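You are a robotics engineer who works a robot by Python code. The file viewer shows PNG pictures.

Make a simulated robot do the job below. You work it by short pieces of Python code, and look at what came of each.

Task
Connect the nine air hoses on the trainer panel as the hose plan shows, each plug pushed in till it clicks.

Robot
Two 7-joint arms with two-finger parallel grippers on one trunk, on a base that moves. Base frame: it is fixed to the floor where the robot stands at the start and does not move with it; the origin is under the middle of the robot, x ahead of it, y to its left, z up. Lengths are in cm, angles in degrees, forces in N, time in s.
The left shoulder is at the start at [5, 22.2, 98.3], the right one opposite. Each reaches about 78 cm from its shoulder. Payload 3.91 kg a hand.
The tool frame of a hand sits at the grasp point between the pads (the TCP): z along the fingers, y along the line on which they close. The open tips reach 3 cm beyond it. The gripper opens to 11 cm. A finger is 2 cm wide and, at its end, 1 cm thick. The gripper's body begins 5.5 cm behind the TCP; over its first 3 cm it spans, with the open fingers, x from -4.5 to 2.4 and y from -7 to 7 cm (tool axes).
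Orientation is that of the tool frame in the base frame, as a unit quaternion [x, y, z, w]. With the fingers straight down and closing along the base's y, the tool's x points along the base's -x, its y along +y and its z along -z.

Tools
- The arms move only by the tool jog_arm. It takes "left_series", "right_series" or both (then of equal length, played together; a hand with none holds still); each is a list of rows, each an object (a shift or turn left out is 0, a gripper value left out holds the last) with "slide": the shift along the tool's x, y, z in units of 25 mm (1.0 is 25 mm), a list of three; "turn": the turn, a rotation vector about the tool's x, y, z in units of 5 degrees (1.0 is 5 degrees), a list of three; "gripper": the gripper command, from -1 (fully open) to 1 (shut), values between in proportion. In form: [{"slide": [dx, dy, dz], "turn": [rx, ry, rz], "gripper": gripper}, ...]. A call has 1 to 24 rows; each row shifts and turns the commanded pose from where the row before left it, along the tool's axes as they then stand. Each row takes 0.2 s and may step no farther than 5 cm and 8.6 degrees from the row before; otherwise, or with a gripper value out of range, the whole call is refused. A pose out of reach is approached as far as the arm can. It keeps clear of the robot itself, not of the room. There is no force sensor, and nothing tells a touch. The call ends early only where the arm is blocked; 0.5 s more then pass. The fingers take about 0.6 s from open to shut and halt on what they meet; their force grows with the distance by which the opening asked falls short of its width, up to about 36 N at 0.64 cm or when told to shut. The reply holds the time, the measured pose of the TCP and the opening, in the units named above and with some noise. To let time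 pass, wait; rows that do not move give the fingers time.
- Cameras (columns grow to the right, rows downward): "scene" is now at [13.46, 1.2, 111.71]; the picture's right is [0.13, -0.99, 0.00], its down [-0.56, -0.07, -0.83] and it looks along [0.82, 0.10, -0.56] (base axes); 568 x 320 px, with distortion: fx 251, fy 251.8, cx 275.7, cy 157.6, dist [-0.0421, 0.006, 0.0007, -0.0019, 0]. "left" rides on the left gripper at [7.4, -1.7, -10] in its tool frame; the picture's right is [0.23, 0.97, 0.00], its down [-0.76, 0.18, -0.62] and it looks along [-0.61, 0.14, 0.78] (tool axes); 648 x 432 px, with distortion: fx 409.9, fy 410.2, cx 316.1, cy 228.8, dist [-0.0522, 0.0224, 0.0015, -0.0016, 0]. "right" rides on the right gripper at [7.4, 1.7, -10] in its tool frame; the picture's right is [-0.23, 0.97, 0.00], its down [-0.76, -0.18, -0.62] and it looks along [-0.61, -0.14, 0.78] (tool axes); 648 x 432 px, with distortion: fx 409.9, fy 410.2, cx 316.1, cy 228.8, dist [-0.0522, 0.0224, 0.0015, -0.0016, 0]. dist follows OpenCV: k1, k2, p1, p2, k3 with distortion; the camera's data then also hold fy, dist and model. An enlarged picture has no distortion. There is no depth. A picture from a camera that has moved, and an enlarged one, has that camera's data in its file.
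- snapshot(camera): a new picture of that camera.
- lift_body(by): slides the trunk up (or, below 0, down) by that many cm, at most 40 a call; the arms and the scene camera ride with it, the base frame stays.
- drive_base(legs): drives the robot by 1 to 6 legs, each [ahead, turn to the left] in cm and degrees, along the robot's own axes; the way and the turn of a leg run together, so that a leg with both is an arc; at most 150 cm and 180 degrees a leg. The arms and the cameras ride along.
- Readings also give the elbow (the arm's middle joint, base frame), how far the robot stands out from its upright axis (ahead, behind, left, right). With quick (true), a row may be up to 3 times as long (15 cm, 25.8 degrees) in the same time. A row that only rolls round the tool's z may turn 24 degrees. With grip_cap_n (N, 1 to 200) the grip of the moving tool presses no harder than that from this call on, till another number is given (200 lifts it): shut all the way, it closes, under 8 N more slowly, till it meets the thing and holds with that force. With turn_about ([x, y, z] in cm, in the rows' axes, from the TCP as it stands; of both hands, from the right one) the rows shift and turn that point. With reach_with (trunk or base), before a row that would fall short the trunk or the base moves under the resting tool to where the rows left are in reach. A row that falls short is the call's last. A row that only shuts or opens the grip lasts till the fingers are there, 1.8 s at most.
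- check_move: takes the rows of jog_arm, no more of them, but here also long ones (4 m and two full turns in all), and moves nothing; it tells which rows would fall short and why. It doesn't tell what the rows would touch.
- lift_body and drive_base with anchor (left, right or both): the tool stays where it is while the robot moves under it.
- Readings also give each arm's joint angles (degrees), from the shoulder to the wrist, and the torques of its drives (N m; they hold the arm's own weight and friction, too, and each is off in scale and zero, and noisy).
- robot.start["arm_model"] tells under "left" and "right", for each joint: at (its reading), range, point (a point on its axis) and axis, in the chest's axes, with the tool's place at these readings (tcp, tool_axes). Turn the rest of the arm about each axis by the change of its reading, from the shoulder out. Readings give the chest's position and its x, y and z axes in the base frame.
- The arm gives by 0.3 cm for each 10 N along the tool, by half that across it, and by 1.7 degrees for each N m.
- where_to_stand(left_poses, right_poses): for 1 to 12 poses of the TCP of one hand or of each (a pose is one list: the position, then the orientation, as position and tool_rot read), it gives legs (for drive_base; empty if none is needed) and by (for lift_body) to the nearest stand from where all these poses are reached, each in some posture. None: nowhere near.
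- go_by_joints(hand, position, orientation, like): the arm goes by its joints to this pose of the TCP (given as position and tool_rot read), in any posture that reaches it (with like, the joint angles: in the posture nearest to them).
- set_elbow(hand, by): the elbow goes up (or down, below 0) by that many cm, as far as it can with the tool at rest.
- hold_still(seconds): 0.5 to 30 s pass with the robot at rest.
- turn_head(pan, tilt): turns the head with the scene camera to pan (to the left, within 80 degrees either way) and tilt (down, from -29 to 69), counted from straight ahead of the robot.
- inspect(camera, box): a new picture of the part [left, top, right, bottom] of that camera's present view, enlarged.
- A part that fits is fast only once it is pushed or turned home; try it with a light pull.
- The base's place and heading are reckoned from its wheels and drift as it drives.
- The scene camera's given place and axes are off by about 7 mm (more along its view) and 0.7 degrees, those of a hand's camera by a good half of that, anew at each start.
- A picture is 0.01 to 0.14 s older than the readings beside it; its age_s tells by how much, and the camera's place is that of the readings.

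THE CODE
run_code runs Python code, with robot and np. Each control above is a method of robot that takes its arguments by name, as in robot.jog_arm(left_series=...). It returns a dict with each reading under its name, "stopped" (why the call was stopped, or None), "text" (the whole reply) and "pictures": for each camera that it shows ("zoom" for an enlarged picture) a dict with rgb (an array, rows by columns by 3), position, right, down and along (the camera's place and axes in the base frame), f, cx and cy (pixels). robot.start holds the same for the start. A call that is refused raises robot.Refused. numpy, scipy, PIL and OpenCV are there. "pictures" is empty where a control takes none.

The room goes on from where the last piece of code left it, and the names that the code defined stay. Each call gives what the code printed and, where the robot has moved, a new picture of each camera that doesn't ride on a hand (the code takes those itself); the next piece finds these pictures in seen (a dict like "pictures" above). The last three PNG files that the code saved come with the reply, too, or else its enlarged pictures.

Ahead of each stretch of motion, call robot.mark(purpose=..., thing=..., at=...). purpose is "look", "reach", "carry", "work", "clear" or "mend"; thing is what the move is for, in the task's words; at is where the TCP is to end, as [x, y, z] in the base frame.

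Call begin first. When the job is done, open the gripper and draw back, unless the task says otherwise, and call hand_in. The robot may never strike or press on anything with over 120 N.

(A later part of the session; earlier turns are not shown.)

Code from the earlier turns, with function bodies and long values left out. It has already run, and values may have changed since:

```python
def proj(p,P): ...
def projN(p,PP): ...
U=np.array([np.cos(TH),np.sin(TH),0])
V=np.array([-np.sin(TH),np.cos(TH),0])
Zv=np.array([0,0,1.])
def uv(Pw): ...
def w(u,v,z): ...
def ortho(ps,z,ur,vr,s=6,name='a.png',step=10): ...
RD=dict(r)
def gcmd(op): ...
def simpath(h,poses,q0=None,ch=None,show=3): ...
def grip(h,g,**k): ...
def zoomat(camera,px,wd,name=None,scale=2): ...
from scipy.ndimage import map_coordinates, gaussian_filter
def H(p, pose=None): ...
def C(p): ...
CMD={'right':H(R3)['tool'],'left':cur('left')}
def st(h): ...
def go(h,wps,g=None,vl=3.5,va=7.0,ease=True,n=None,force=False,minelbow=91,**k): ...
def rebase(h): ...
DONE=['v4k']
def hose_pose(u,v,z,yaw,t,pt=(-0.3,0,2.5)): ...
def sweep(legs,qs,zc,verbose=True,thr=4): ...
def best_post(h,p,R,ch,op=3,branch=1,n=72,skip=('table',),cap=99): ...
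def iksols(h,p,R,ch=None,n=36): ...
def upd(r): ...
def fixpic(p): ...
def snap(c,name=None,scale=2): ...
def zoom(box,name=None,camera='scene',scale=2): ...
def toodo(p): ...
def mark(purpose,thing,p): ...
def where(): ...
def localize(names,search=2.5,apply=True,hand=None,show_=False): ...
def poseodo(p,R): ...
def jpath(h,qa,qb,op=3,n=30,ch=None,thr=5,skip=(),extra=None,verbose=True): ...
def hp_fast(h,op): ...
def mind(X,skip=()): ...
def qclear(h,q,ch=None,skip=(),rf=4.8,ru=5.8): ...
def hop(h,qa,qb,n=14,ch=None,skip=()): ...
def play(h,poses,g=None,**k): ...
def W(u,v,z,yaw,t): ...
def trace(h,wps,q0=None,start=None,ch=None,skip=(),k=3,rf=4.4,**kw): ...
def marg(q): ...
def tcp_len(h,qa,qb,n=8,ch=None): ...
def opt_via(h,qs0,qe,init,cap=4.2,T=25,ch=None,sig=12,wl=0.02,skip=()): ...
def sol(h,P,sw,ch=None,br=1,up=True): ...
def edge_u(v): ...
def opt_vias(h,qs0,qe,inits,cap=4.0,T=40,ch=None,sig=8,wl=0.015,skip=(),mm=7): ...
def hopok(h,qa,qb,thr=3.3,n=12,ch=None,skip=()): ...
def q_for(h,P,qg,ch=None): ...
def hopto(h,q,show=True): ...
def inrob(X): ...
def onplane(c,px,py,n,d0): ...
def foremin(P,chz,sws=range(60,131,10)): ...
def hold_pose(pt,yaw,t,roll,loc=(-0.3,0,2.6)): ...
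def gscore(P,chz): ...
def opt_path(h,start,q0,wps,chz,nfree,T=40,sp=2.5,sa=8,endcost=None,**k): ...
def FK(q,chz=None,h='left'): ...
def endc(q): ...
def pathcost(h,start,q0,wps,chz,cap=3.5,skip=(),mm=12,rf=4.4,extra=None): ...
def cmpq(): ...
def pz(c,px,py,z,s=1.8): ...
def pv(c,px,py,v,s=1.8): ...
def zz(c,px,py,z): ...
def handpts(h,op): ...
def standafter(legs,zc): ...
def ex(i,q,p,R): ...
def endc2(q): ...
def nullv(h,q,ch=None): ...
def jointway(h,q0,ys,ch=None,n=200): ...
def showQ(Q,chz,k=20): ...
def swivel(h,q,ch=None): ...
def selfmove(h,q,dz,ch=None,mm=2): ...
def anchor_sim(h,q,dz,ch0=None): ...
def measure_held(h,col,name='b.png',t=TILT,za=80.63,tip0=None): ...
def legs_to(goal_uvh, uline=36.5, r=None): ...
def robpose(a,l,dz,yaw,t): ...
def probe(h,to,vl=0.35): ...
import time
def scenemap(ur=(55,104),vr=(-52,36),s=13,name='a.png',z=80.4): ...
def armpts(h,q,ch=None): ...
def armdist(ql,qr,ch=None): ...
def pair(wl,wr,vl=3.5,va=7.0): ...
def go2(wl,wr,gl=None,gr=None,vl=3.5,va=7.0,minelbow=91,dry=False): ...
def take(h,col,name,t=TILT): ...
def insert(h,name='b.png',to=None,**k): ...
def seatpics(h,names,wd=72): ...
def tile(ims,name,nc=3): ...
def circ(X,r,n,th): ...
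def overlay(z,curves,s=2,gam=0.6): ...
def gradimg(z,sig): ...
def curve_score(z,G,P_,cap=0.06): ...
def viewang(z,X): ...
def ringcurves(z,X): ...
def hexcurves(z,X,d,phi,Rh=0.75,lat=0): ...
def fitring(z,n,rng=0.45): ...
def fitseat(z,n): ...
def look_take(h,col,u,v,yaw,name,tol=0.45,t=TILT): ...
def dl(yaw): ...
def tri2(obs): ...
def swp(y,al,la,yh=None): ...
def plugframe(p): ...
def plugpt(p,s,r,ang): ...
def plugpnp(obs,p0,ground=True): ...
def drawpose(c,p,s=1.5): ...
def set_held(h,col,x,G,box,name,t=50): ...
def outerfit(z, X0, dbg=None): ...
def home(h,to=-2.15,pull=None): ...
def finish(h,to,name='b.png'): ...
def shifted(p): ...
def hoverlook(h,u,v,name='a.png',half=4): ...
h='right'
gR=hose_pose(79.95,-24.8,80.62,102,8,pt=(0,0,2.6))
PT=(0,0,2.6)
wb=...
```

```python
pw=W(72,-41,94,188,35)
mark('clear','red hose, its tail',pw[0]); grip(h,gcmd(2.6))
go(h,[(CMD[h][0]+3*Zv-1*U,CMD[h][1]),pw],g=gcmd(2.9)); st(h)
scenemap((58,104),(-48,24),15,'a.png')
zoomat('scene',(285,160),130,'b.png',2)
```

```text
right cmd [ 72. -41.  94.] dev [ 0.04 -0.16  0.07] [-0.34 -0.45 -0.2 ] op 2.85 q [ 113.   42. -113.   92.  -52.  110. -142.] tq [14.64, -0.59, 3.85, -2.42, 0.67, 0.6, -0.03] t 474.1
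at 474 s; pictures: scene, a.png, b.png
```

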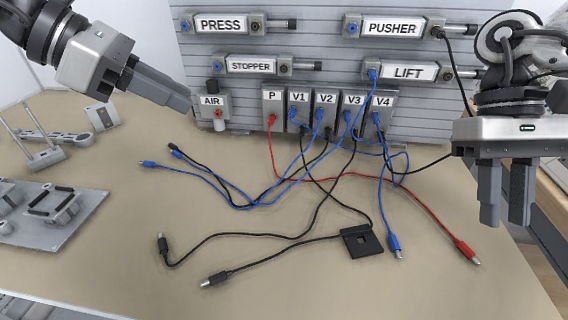

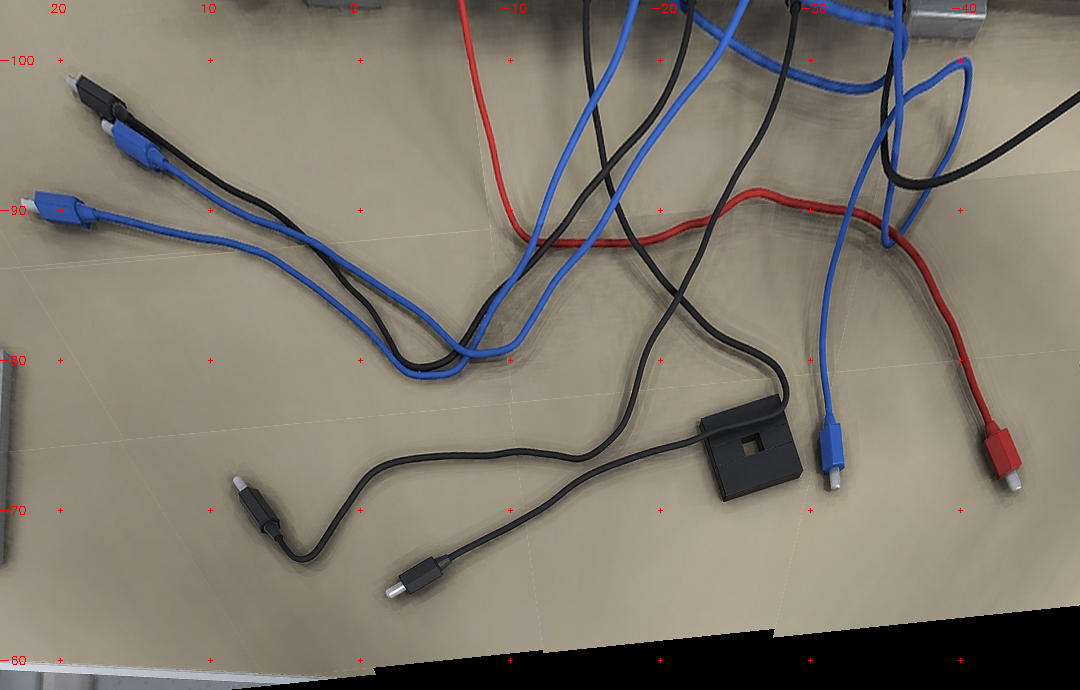

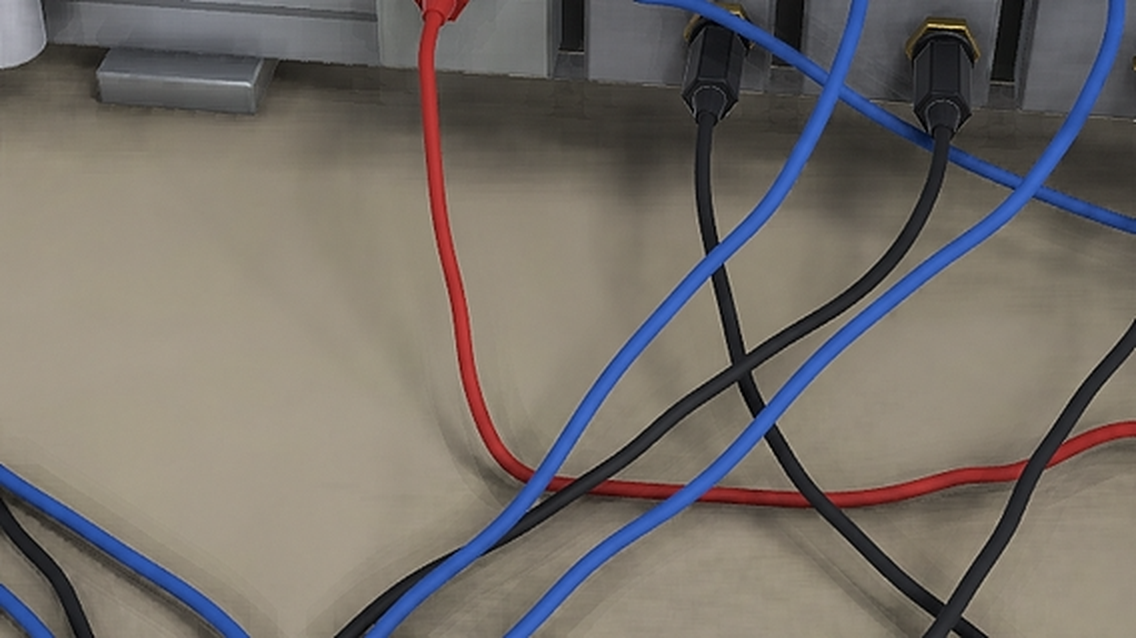

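```python
h='left'; rebase(h); print(uv(CMD[h][0]))
gR=hose_pose(88.8,-10.4,80.6,-140,8,pt=PT)
wa=[W(83,-4,98,-100,28),W(88.5,-9.5,91,-135,10),(gR[0]+3*Zv,gR[1])]
wb=[gR,hose_pose(89.5,-7,82,-160,8,pt=PT),hose_pose(91,-2,83,-190,6,pt=PT),hose_pose(92,2.5,83.5,-205,4,pt=PT)]
q3,ps=trace(h,wa+wb)
```

```text
[ 77.96   2.41 104.04]
2 [ 80.  -0. 102.] [ 85.  58. -61. 103. -67.  79. -31.] e 0.0 m 35 E [ 58.  29. 104.] 15.2 ('hand', 'press')
5 [83. -4. 99.] [ 88.  42. -66.  89. -70.  92. -46.] e 0.0 m 23 E [ 64.  24. 104.] 11.1 ('hand', 'press')
8 [86. -7. 95.] [ 90.  29. -72.  75. -77.  98. -66.] e 0.0 m 16 E [ 67.  18. 105.] 6.1 ('hand', 'press')
11 [88. -9. 91.] [ 90.  17. -78.  62. -85. 100. -86.] e 0.0 m 15 E [ 69.  12. 105.] 3.2 ('hand', 'stopper')
14 [ 89. -10.  83.] [ 84.  15. -83.  59. -90.  93. -98.] e 0.0 m 22 E [ 70.  11. 101.] 0.2 ('hand', 'table')
17 [90. -6. 85.] [  86.   17.  -83.   57.  -90.   97. -122.] e 0.0 m 18 E [ 69.  12. 102.] 1.7 ('hand', 'table')
20 [91. -3. 85.] [  87.   19.  -84.   56.  -91.   98. -146.] e 0.0 m 17 E [ 69.  13. 103.] 2.0 ('hand', 'press')
23 [92.  2. 86.] [  88.   24.  -85.   57.  -93.   97. -169.] e 0.0 m 3 E [ 68.  16. 104.] 1.3 ('hand', 'stopper')
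24 [92.  2. 86.] [  88.   25.  -85.   58.  -93.   97. -172.] e 0.0 m 0 E [ 68.  16. 104.] 1.2 ('hand', 'stopper')
worst (np.float64(0.2), ('hand', 'table'), 14) maxerr 0.01 n 25
at 474 s; pictures: none, as the robot has not moved
```

```python
tR=-8
gR=hose_pose(88.8,-10.4,80.6,-140,tR,pt=PT)
wa=[W(82,-4,98,-100,22),W(87.5,-9.8,91,-135,-4),(gR[0]+3*Zv,gR[1])]
wb=[gR,hose_pose(89.5,-7,82,-155,tR,pt=PT),hose_pose(91,-2,83,-175,tR,pt=PT),hose_pose(92,2.5,83.5,-188,tR,pt=PT)]
q3,ps=trace(h,wa+wb)
o=simpath(h,ps,show=0); print(min(armdist(a[0],np.array(RD['right_joint angles'])) for a in o))
mark('reach','red hose, near P',gR[0])
go(h,wa,g=gcmd(1.8)); st(h)
c=H(snap(h,'b.png',1.5)); zh=H(zoomat(h,proj(c,w(88.8,-10.4,80.5)),300))
ortho([c,zh],80.5,(81,95),(-18,-3),50,'a.png',2)
```

```text
2 [ 79.  -0. 102.] [ 86.  58. -61. 105. -68.  80. -29.] e 0.0 m 34 E [ 58.  30. 104.] 15.9 ('hand', 'press')
5 [81. -3. 99.] [ 89.  43. -67.  93. -72.  93. -41.] e 0.0 m 21 E [ 64.  24. 105.] 12.6 ('hand', 'press')
8 [84. -6. 96.] [ 92.  31. -74.  83. -80.  99. -57.] e 0.0 m 15 E [ 67.  19. 106.] 8.7 ('hand', 'press')
11 [87. -9. 93.] [ 93.  20. -80.  75. -90. 100. -74.] e 0.0 m 15 E [ 69.  13. 106.] 6.1 ('hand', 'stopper')
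14 [ 89. -11.  84.] [  86.   15.  -88.   72. -101.   91.  -82.] e 0.0 m 24 E [ 70.  11. 103.] 0.6 ('hand', 'table')
17 [89. -6. 85.] [  88.   24.  -88.   77. -100.   89. -105.] e 0.0 m 26 E [ 69.  15. 103.] 1.8 ('hand', 'table')
20 [91. -0. 86.] [  88.   32.  -87.   76.  -98.   86. -134.] e 0.0 m 28 E [ 67.  19. 104.] 2.7 ('hand', 'table')
22 [92.  3. 86.] [  88.   35.  -86.   75.  -96.   86. -146.] e 0.0 m 25 E [ 66.  20. 104.] 3.0 ('hand', 'table')
worst (np.float64(0.4), ('hand', 'table'), 15) maxerr 0.02 n 23
12.711214814403846
left cmd [ 88.52 -10.63  86.17] dev [0.18 0.11 0.11] [-0.02  0.2  -0.17] op 1.84 q [  89.   16.  -87.   72. -100.   94.  -82.] tq [14.97, 1.01, 4.65, 0.63, -0.15, -0.09, -0.01] t 477.8
at 478 s; pictures: scene, b.png, a.png
```

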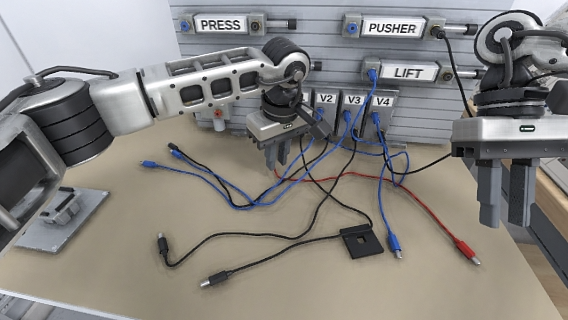

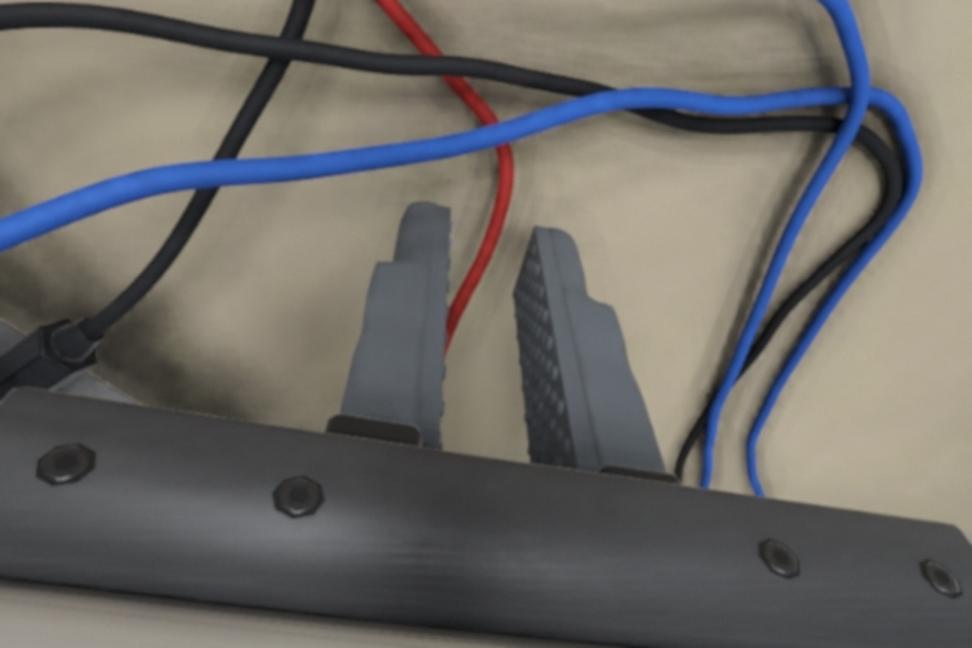

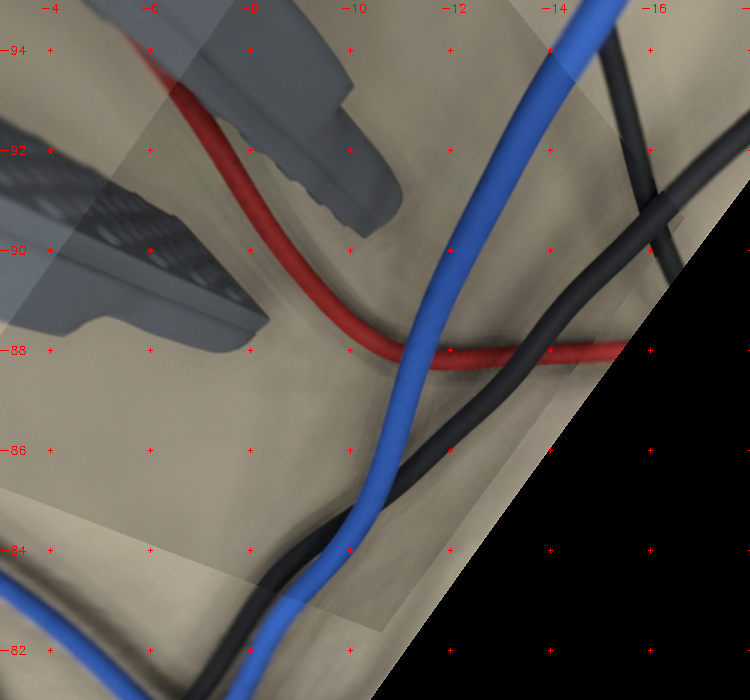

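```python
cs=uv(C(snap('scene'))['position']); chp=uv(c['position']); print(cs,chp)
def curve3d(ptsS,zS,ptsH,zH,cS,cH):
    from scipy.interpolate import interp1d
    P_=np.array(ptsH,float); t=np.concatenate([[0],np.cumsum(np.linalg.norm(np.diff(P_,axis=0),axis=1))]); D=interp1d(t,P_,axis=0,kind='quadratic')(np.linspace(0,t[-1],200)); out=[]
    for p in ptsS:
        zs_=np.arange(80,92,0.05); X=cS+(np.array([*p,zS])-cS)*((zs_-cS[2])/(zS-cS[2]))[:,None]
        Y=cH+(X-cH)*((zH-cH[2])/(X[:,2]-cH[2]))[:,None]; d=np.linalg.norm(Y[:,None,:2]-D[None],axis=2).min(1); i=d.argmin(); out.append(X[i]); print(X[i].round(1),'%.2f'%d[i])
    return np.array(out)
curve3d([(95,-8.3),(92,-9.1),(90,-9.9),(88.6,-10.8)],80.4,[(94,-5.8),(92,-7.35),(90,-8.7),(88.4,-10.2),(87.8,-11.8)],80.5,cs,chp); print()
curve3d([(95,-14.6),(92,-13.1),(90,-12.25),(88,-11.7),(85,-10.1)],80.4,[(94,-14.4),(92,-13.1),(90,-12.1),(88,-11.3),(86,-10.8),(85,-10.4),(84,-9.7),(83,-8.7)],80.5,cs,chp);
```

```text
[ 48.9  -15.27 117.14] [ 83.36 -17.54  95.26]
[91.  -8.9 83.6] 0.02
[89.7 -9.4 82.3] 0.01
[ 88.6 -10.1  81.6] 0.01
[ 88.  -10.9  80.9] 0.02

[ 92.  -14.6  82.8] 0.01
[ 84.  -13.5  87.2] 0.01
[ 84.  -12.7  85.7] 0.01
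[ 85.1 -12.   83.1] 0.13
[ 84.  -10.2  81.4] 0.02
at 478 s; pictures: none, as the robot has not moved
```

```python
PT2=(0,0,2.2)
gR=hose_pose(88.45,-10.3,81.35,-137,tR,pt=PT2)
go(h,[gR],vl=1.5); grip(h,1); print('opening',RD[h+'_opening'])
if 0.1<RD[h+'_opening']<0.7:
    wb=[hose_pose(89.3,-7,82.3,-153,tR,pt=PT2),hose_pose(91,-2,83.2,-175,tR,pt=PT2),hose_pose(92.3,1.3,84,-188,tR,pt=PT2)]
    mark('work','red hose, drawing it back out of the other hoses',wb[-1][0])
    go(h,wb,vl=2.0); st(h)
zoomat('scene',(350,185),230,'a.png',2); snap(h,'b.png',1.5)
```

```text
opening 0.31
left cmd [92.    1.34 86.18] dev [ 0.1  -0.15  0.1 ] [ 0.31 -0.25  0.02] op 0.3 q [  88.   33.  -86.   74.  -96.   86. -146.] tq [14.27, 3.12, 4.21, -0.38, -0.51, 0.65, -0.01] t 481.3
at 481 s; pictures: scene, a.png, b.png
```

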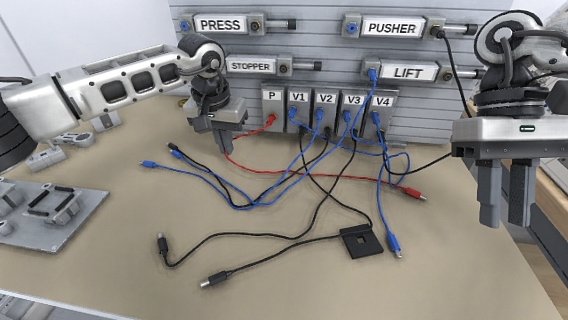

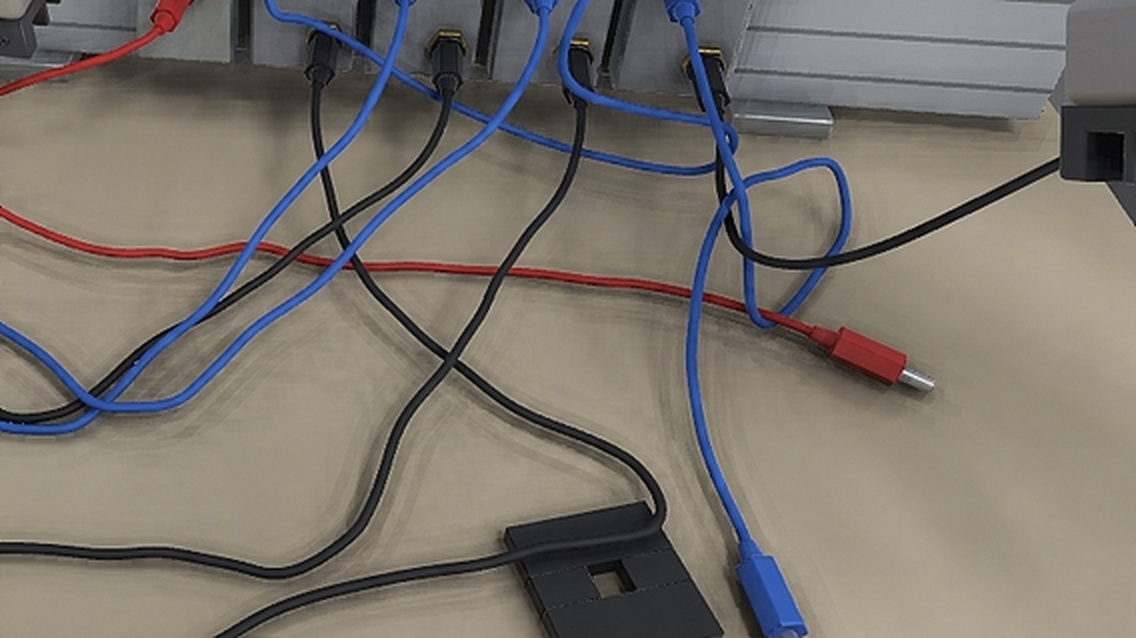

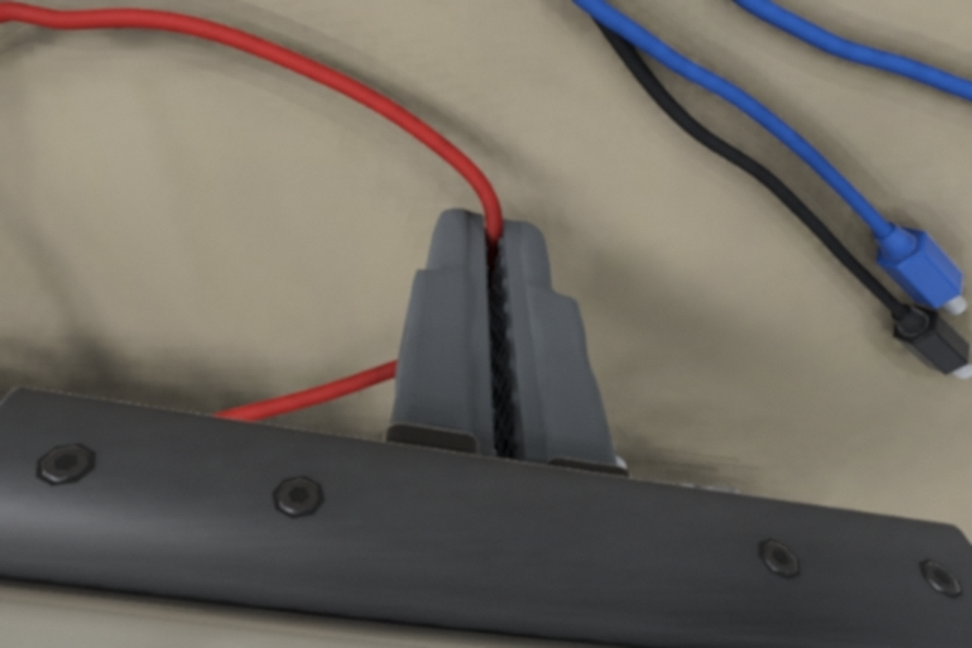

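```python
c=C(snap('scene')); zoomat('scene',(255,130),94,'a.png',2)
```

```text
at 481 s; pictures: a.png
```

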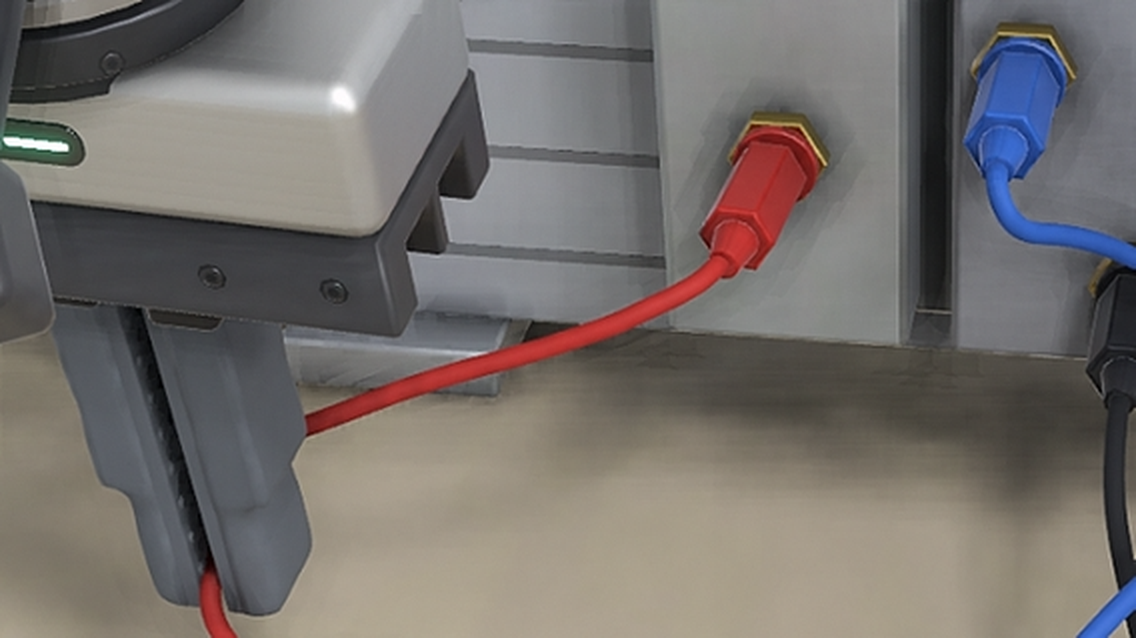

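```python
wb=[hose_pose(92.7,-0.8,88,-185,tR,pt=PT2),hose_pose(92.7,-3,94,-170,tR,pt=PT2)]
trace(h,wb,k=2)
go(h,wb,vl=2.0); st(h)
zoomat('scene',(330,165),260,'b.png',2)
grip(h,gcmd(2.0))
scenemap((74,104),(-44,14),18,'a.png')
```

```text
1 [92. -1. 91.] [  93.   28.  -85.   70.  -95.   91. -141.] e 0.0 m 24 E [ 68.  17. 106.] 4.1 ('hand', 'stopper')
3 [92. -3. 95.] [  98.   24.  -84.   66.  -94.   96. -129.] e 0.0 m 18 E [ 68.  15. 108.] 3.4 ('hand', 'stopper')
4 [92. -3. 96.] [  98.   23.  -83.   65.  -93.   97. -127.] e 0.0 m 17 E [ 68.  15. 109.] 3.5 ('hand', 'stopper')
worst (np.float64(3.4), ('hand', 'stopper'), 3) maxerr 0.01 n 5
left cmd [92.4  -3.05 96.18] dev [0.11 0.08 0.  ] [-0.31  0.11  0.12] op 0.28 q [  98.   23.  -83.   65.  -94.   98. -127.] tq [15.68, 1.35, 4.17, 0.15, -0.31, -0.11, -0.03] t 483.3
at 484 s; pictures: scene, b.png, a.png
```

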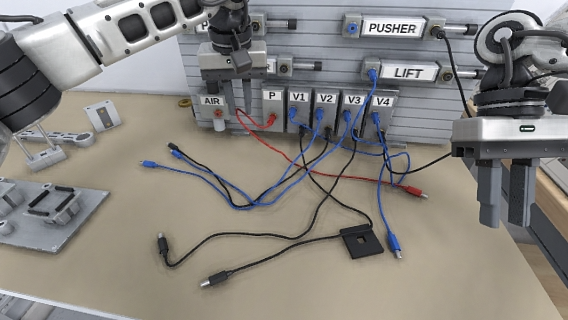

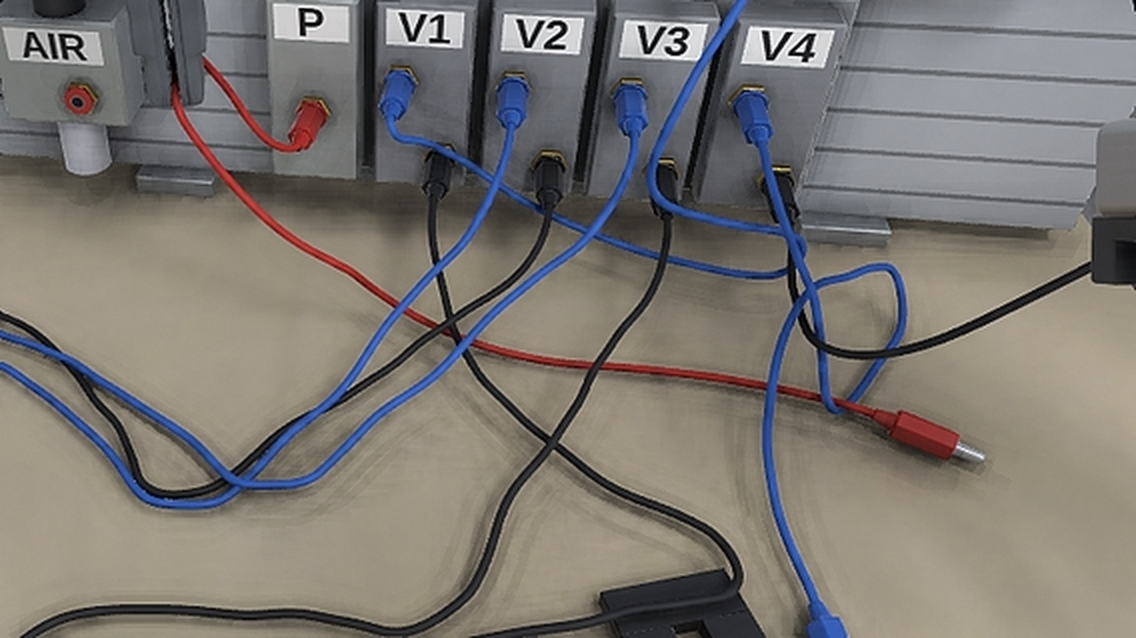

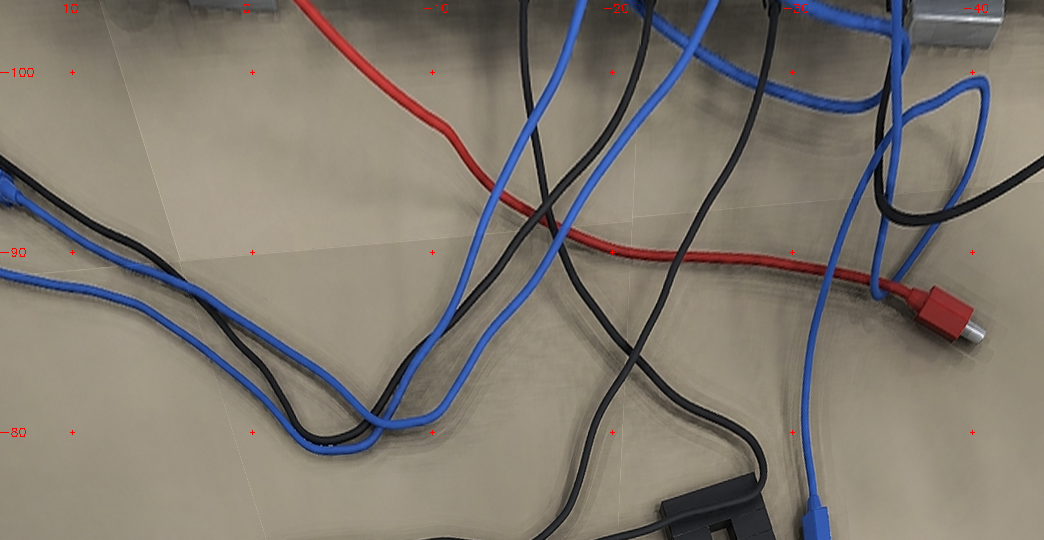

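```python
def colmask(im,col):
    im=im.astype(np.float32); r,g,b=im[...,0],im[...,1],im[...,2]
    if col=='r': return (r>1.7*g)&(r>1.7*b)&(r>60)
    if col=='b': return (b>1.5*r)&(b>1.2*g)&(b>50)
    return im.max(2)<62
from scipy.ndimage import distance_transform_edt as edt
def carve(pics,col,ur,vr,zr,stp=0.1,thr=0.1):
    g=np.stack(np.meshgrid(np.arange(*ur,stp),np.arange(*vr,stp),np.arange(*zr,stp),indexing='ij'),-1); PP=g[...,0:1]*U+g[...,1:2]*V+g[...,2:3]*Zv; S=None
    for p in pics:
        D=edt(colmask(p['rgb'],col)); a,b=projN(p,PP); s=map_coordinates(D,[b,a],order=1,mode='constant')*np.linalg.norm(PP-p['position'],axis=-1)/p['f']
        S=s if S is None else np.minimum(S,s)
    return g,S
ch_=H(snap(h,'b.png',1.5)); c=C(snap('scene')); zs_=C(zoomat('scene',proj(c,w(90,-11,84)),110))
g,S=carve([ch_,zs_],'r',(84,97),(-20,-4),(80,94),0.125)
for j in range(0,g.shape[1],8):
    s=S[:,j]; 
    if s.max()>0.1: m=s>0.75*s.max(); P_=g[:,j][m]; print(P_.mean(0).round(1),P_.std(0).round(1),'%.2f'%s.max())
```

```text
[90.2 -7.  88.4] [0.1 0.  0.1] 0.17
[90.3 -6.  89.3] [0.1 0.  0.1] 0.20
[90.4 -5.  90.4] [0.1 0.  0.1] 0.20
at 484 s; pictures: b.png
```

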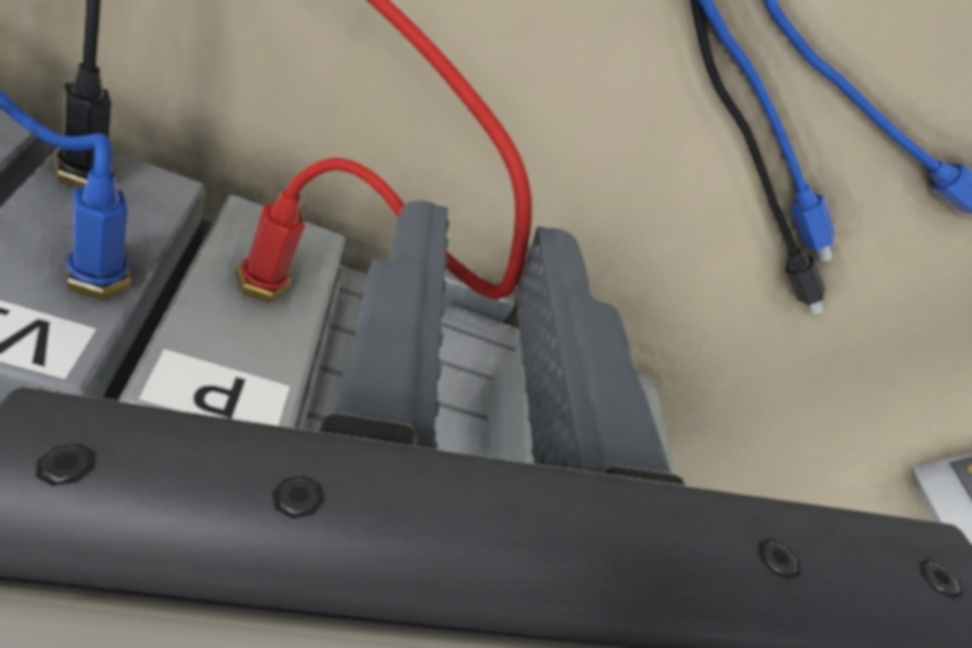

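```python
gR=hose_pose(89.8,-11.2,85.2,-95,12,pt=PT2)
wa=[(CMD[h][0]+2*Zv-0.5*U,CMD[h][1]),hose_pose(90,-8.5,94,-120,5,pt=PT2),(gR[0]+3.5*Zv,gR[1])]
wb=[gR,hose_pose(89.5,-4,84.5,-100,12,pt=PT2),hose_pose(90,5,85,-135,6,pt=PT2),hose_pose(91,10,90,-160,0,pt=PT2),hose_pose(92,10,98,-165,-8,pt=PT2)]
trace(h,wa+wb,k=3)
mark('reach','red hose, left of the crossings',gR[0])
go(h,wa,g=gcmd(2.0)); st(h)
ch_=H(snap(h,'b.png',1.5)); c=C(snap('scene')); zs_=C(zoomat('scene',proj(c,w(90,-11,84)),110,'a.png'))
g,S=carve([ch_,zs_],'r',(84,97),(-20,-4),(80,94),0.125)
for j in range(0,g.shape[1],8):
    s=S[:,j]; 
    if s.max()>0.1: m=s>0.75*s.max(); P_=g[:,j][m]; print(P_.mean(0).round(1),P_.std(0).round(1),'%.2f'%s.max())
```

```text
2 [91. -4. 98.] [ 100.   21.  -82.   63.  -91.  102. -113.] e 0.0 m 13 E [ 68.  14. 110.] 2.8 ('hand', 'press')
5 [91. -6. 97.] [ 99.  17. -81.  59. -88. 103. -92.] e 0.0 m 12 E [ 69.  12. 109.] 2.3 ('hand', 'press')
8 [90. -9. 96.] [ 96.  16. -80.  58. -85. 101. -70.] e 0.0 m 13 E [ 69.  11. 108.] 2.4 ('hand', 'press')
11 [ 90. -11.  91.] [ 90.  18. -80.  64. -86.  92. -48.] e 0.0 m 23 E [ 69.  12. 105.] 4.0 ('hand', 'stopper')
14 [90. -4. 87.] [ 85.  29. -80.  70. -86.  89. -58.] e 0.0 m 25 E [ 68.  18. 103.] 3.6 ('hand', 'table')
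17 [90.  2. 87.] [ 87.  33. -81.  68. -87.  94. -84.] e 0.0 m 21 E [ 67.  20. 103.] 2.7 ('hand', 'stopper')
20 [90.  7. 88.] [  88.   35.  -83.   66.  -89.   97. -109.] e 0.0 m 18 E [ 66.  21. 104.] 2.3 ('hand', 'stopper')
23 [91. 10. 93.] [  94.   38.  -82.   66.  -92.  100. -131.] e 0.0 m 14 E [ 65.  22. 106.] 3.5 ('hand', 'stopper')
26 [ 92.  10. 100.] [ 102.   38.  -81.   67.  -94.  103. -135.] e 0.0 m 12 E [ 65.  22. 110.] 3.9 ('hand', 'press')
worst (np.float64(2.2), ('hand', 'press'), 6) maxerr 0.00 n 27
left cmd [ 89.84 -10.74  90.85] dev [ 0.16 -0.17 -0.01] [-0.27  0.19 -0.16] op 1.96 q [ 90.  18. -79.  64. -86.  92. -47.] tq [15.26, 0.09, 4.52, 0.81, 0.03, -0.25, -0.11] t 487.0
[ 89.5 -16.   80.8] [0.  0.  0.1] 0.17
[ 89.5 -15.   81.1] [0. 0. 0.] 0.12
[ 89.4 -14.   81.6] [0. 0. 0.] 0.16
[ 88.7 -13.   82. ] [0.1 0.  0.1] 0.12
[ 87.9 -12.   82.2] [0.1 0.  0.1] 0.14
[ 87.4 -11.   82.4] [0.  0.  0.1] 0.18
[95.2 -7.  87.9] [0.2 0.  0.1] 0.17
[92.3 -6.  86.3] [3.3 0.  2.2] 0.15
[88.1 -5.  83.7] [0.  0.  0.1] 0.15
at 487 s; pictures: scene, b.png, a.png
```

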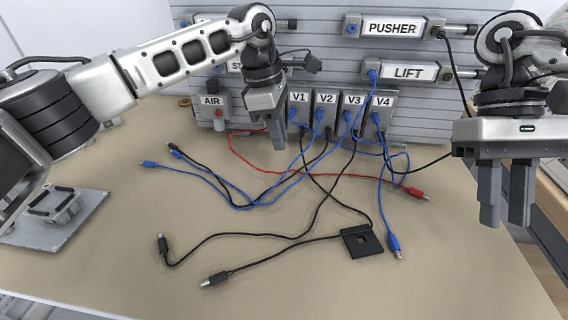

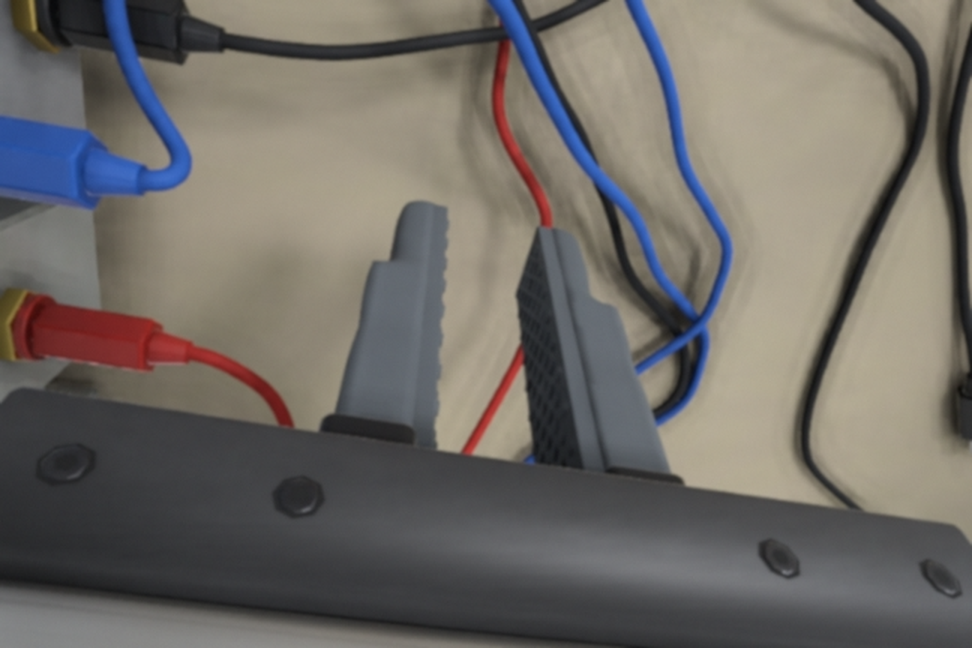

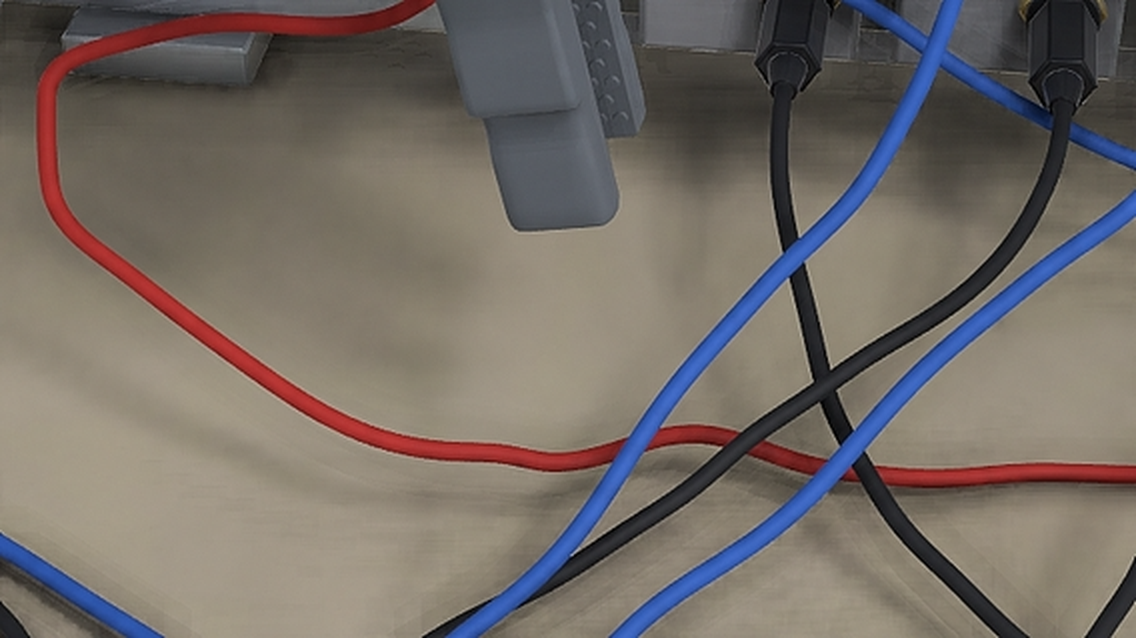

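```python
gR=hose_pose(87.5,-10.9,82.35,-76,12,pt=PT2)
go(h,[(gR[0]+2.5*Zv,gR[1]),gR],vl=2); grip(h,1); print('opening',RD[h+'_opening'])
if 0.1<RD[h+'_opening']<0.7:
    mark('work','red hose, drawing it back out of the other hoses',hose_pose(92,9,97,-160,-8,pt=PT2)[0])
    go(h,[hose_pose(88.5,-7,83,-85,12,pt=PT2),hose_pose(89.5,-1,83.5,-100,10,pt=PT2)],vl=1.8); st(h)
zoomat('scene',(320,170),230,'a.png',2)
```

```text
opening 0.27
left cmd [89.57 -0.62 85.67] dev [ 0.03  0.02 -0.08] [-0.18 -0.11 -0.25] op 0.27 q [ 86.  32. -83.  71. -86.  89. -60.] tq [15.15, 0.43, 4.67, 0.62, 0.02, -0.07, -0.06] t 491.1
at 492 s; pictures: scene, a.png
```

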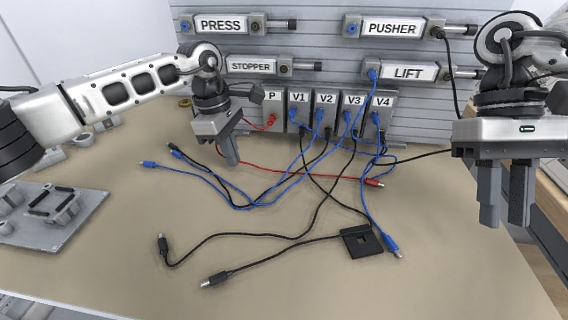

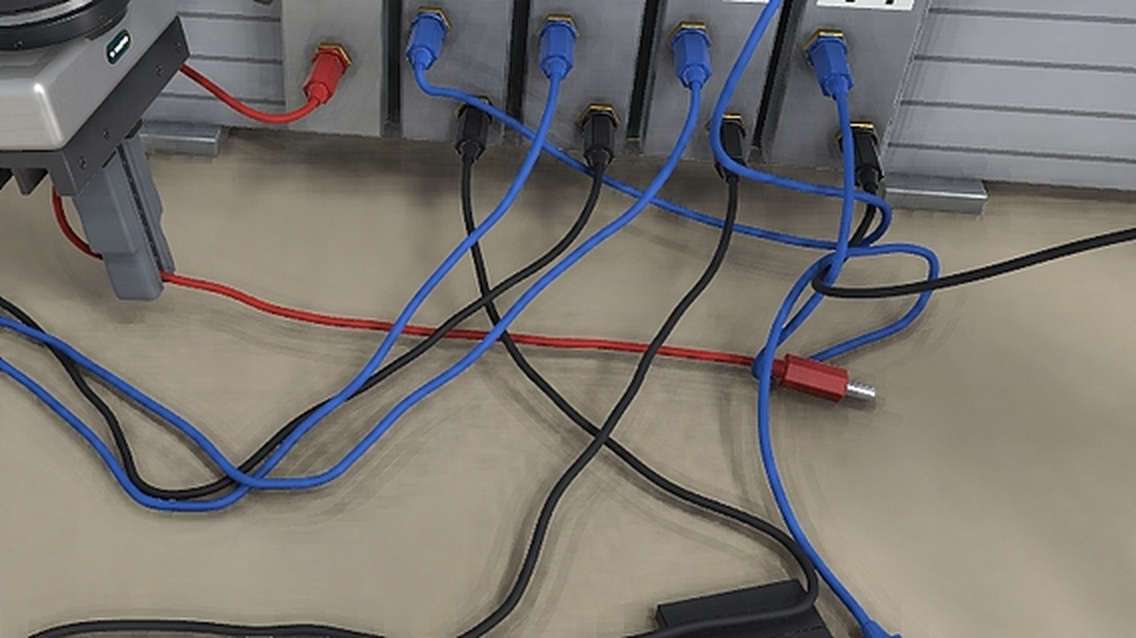

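```python
zoomat('scene',(374,172),80,'a.png',2)
c=H(snap('right','b.png',1.5)); print(proj(c,w(87,-30,81)), uv(c['position']))
```

```text
[527.98 431.34] [ 71.76 -39.6  106.64]
at 492 s; pictures: a.png, b.png
```

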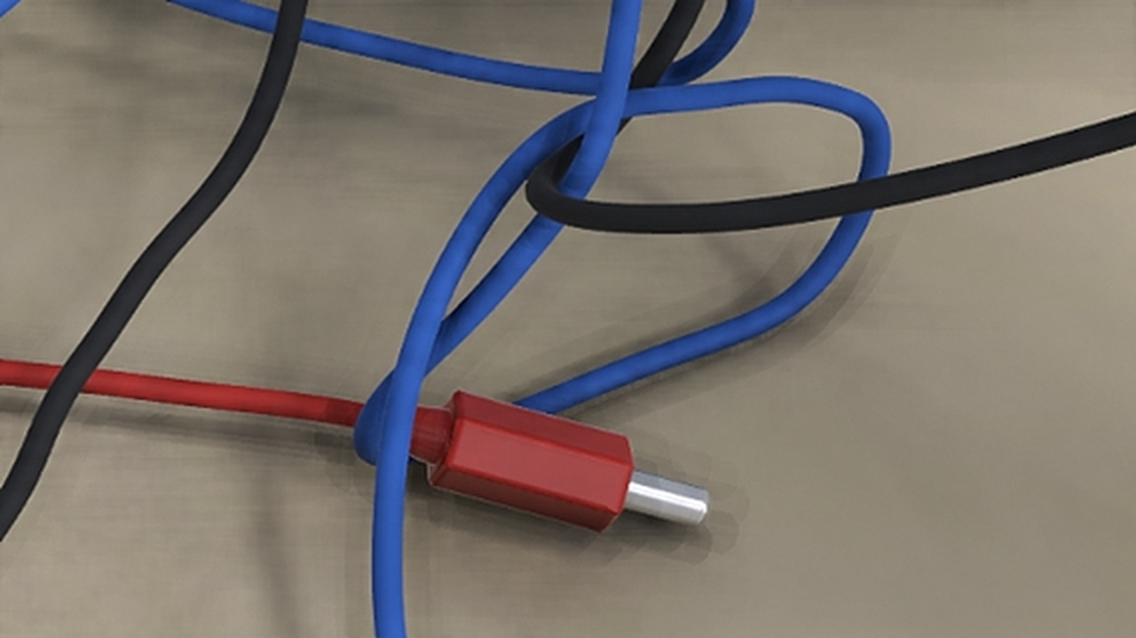

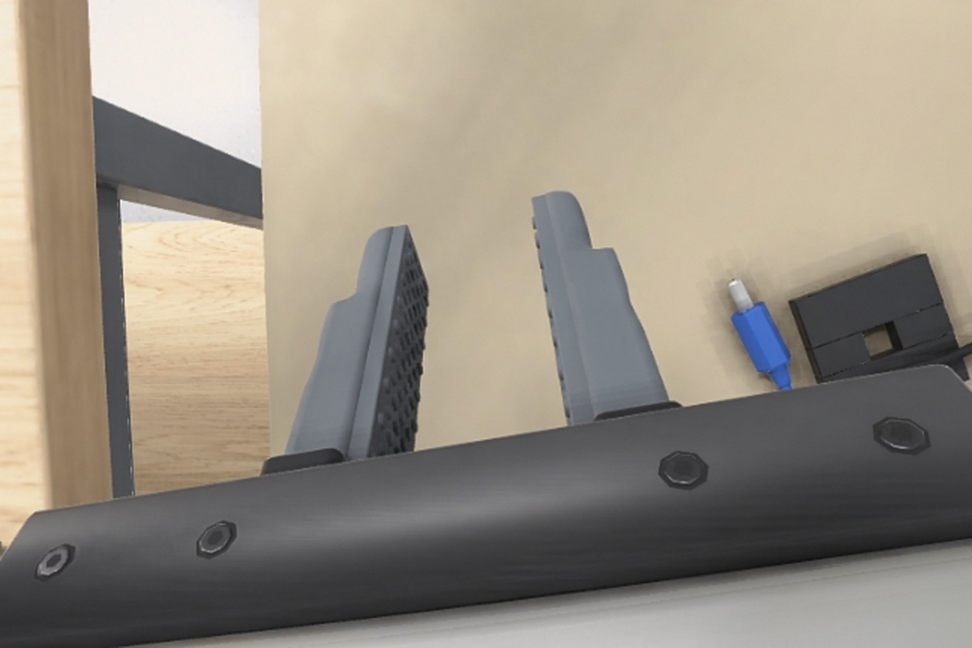

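```python
h='right'
wa=[W(75,-36,90,186,5),W(79,-31.5,86.5,185,-28)]
q,ps=trace(h,wa+[W(84.5,-31,82.9,185,-30)],k=3)
o=simpath(h,ps,show=0); print(min(armdist(np.array(RD['left_joint angles']),a[0]) for a in o))
mark('mend','red plug, caught in the blue loop',W(84.5,-31,82.9,185,-30)[0])
go(h,wa,g=gcmd(0.3)); st(h)
ch_=H(snap(h,'b.png',1.5)); c=C(snap('scene')); zs_=C(zoomat('scene',(374,172),90,'a.png'))
```

```text
2 [ 74. -38.  92.] [ 114.   44. -112.  100.  -61.   96. -136.] e 0.0 m 19 E [ 60. -58. 113.] 8.6 ('hand', 'table')
5 [ 76. -35.  89.] [ 114.   45. -112.  112.  -77.   79. -125.] e 0.0 m 32 E [ 60. -59. 113.] 6.4 ('hand', 'table')
8 [ 78. -32.  87.] [ 114.   44. -116.  121. -100.   67. -107.] e 0.0 m 22 E [ 60. -59. 113.] 4.4 ('hand', 'table')
11 [ 83. -31.  84.] [ 106.   38. -118.  113. -116.   59. -101.] e 0.0 m 28 E [ 63. -56. 110.] 0.6 ('hand', 'table')
12 [ 84. -31.  83.] [ 105.   37. -119.  110. -117.   58. -102.] e 0.0 m 28 E [ 63. -56. 110.] -0.1 ('hand', 'table')
worst (np.float64(-0.1), ('hand', 'table'), 12) maxerr 0.00 n 13
16.989840170384657
right cmd [ 79.  -31.5  86.5] dev [ 0.04 -0.12 -0.04] [-0.28 -0.14  0.05] op 0.33 q [ 111.   43. -117.  123. -113.   64.  -99.] tq [13.14, 0.11, 3.86, -1.29, -0.42, -0.19, 0.07] t 494.4
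at 495 s; pictures: scene, b.png, a.png
```

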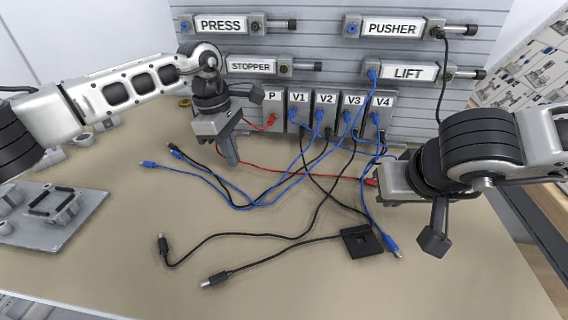

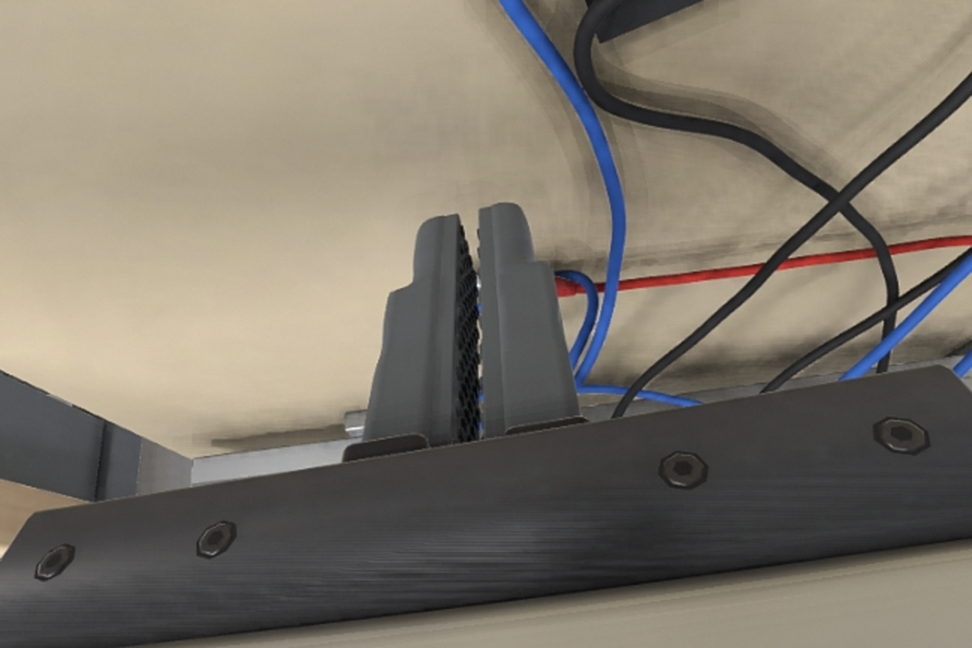

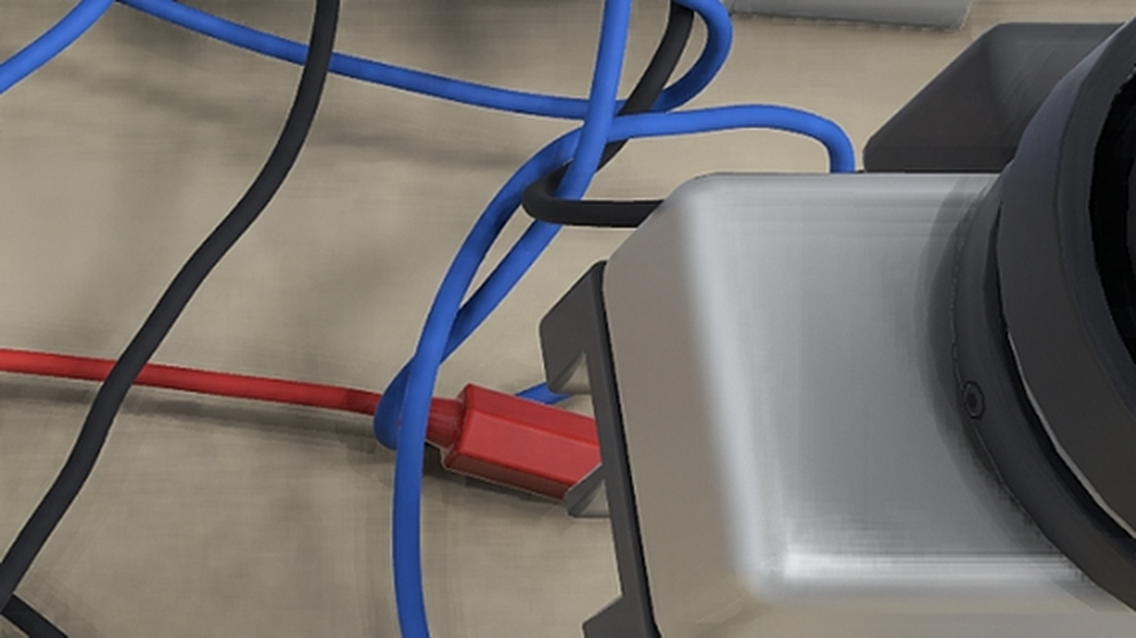

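```python
print(pz(zs_,460,430,80.8,2),pz(zs_,590,465,80.75,2),pz(zs_,385,430,80.5,2))
go(h,[W(82.3,-31.2,83.5,185,-22),W(83.5,-31.2,83.3,185,-22),W(86.9,-31.2,83.3,185,-22)],vl=1.3); st(h)
ch_=H(snap(h,'b.png',1.5)); zs_=C(zoomat('scene',(368,168),90,'a.png'))
```

```text
[ 88.3 -29.1  80.8] [ 87.7 -31.1  80.8] [ 88.5 -28.   80.5]
right cmd [ 86.9 -31.2  83.3] dev [-0.09  0.07  0.04] [-0.08 -0.52 -0.04] op 0.33 q [ 105.   34. -116.   99. -101.   59. -116.] tq [16.12, -0.06, 4.34, -2.08, -0.32, -0.3, 0.09] t 497.1
at 497 s; pictures: scene, b.png, a.png
```

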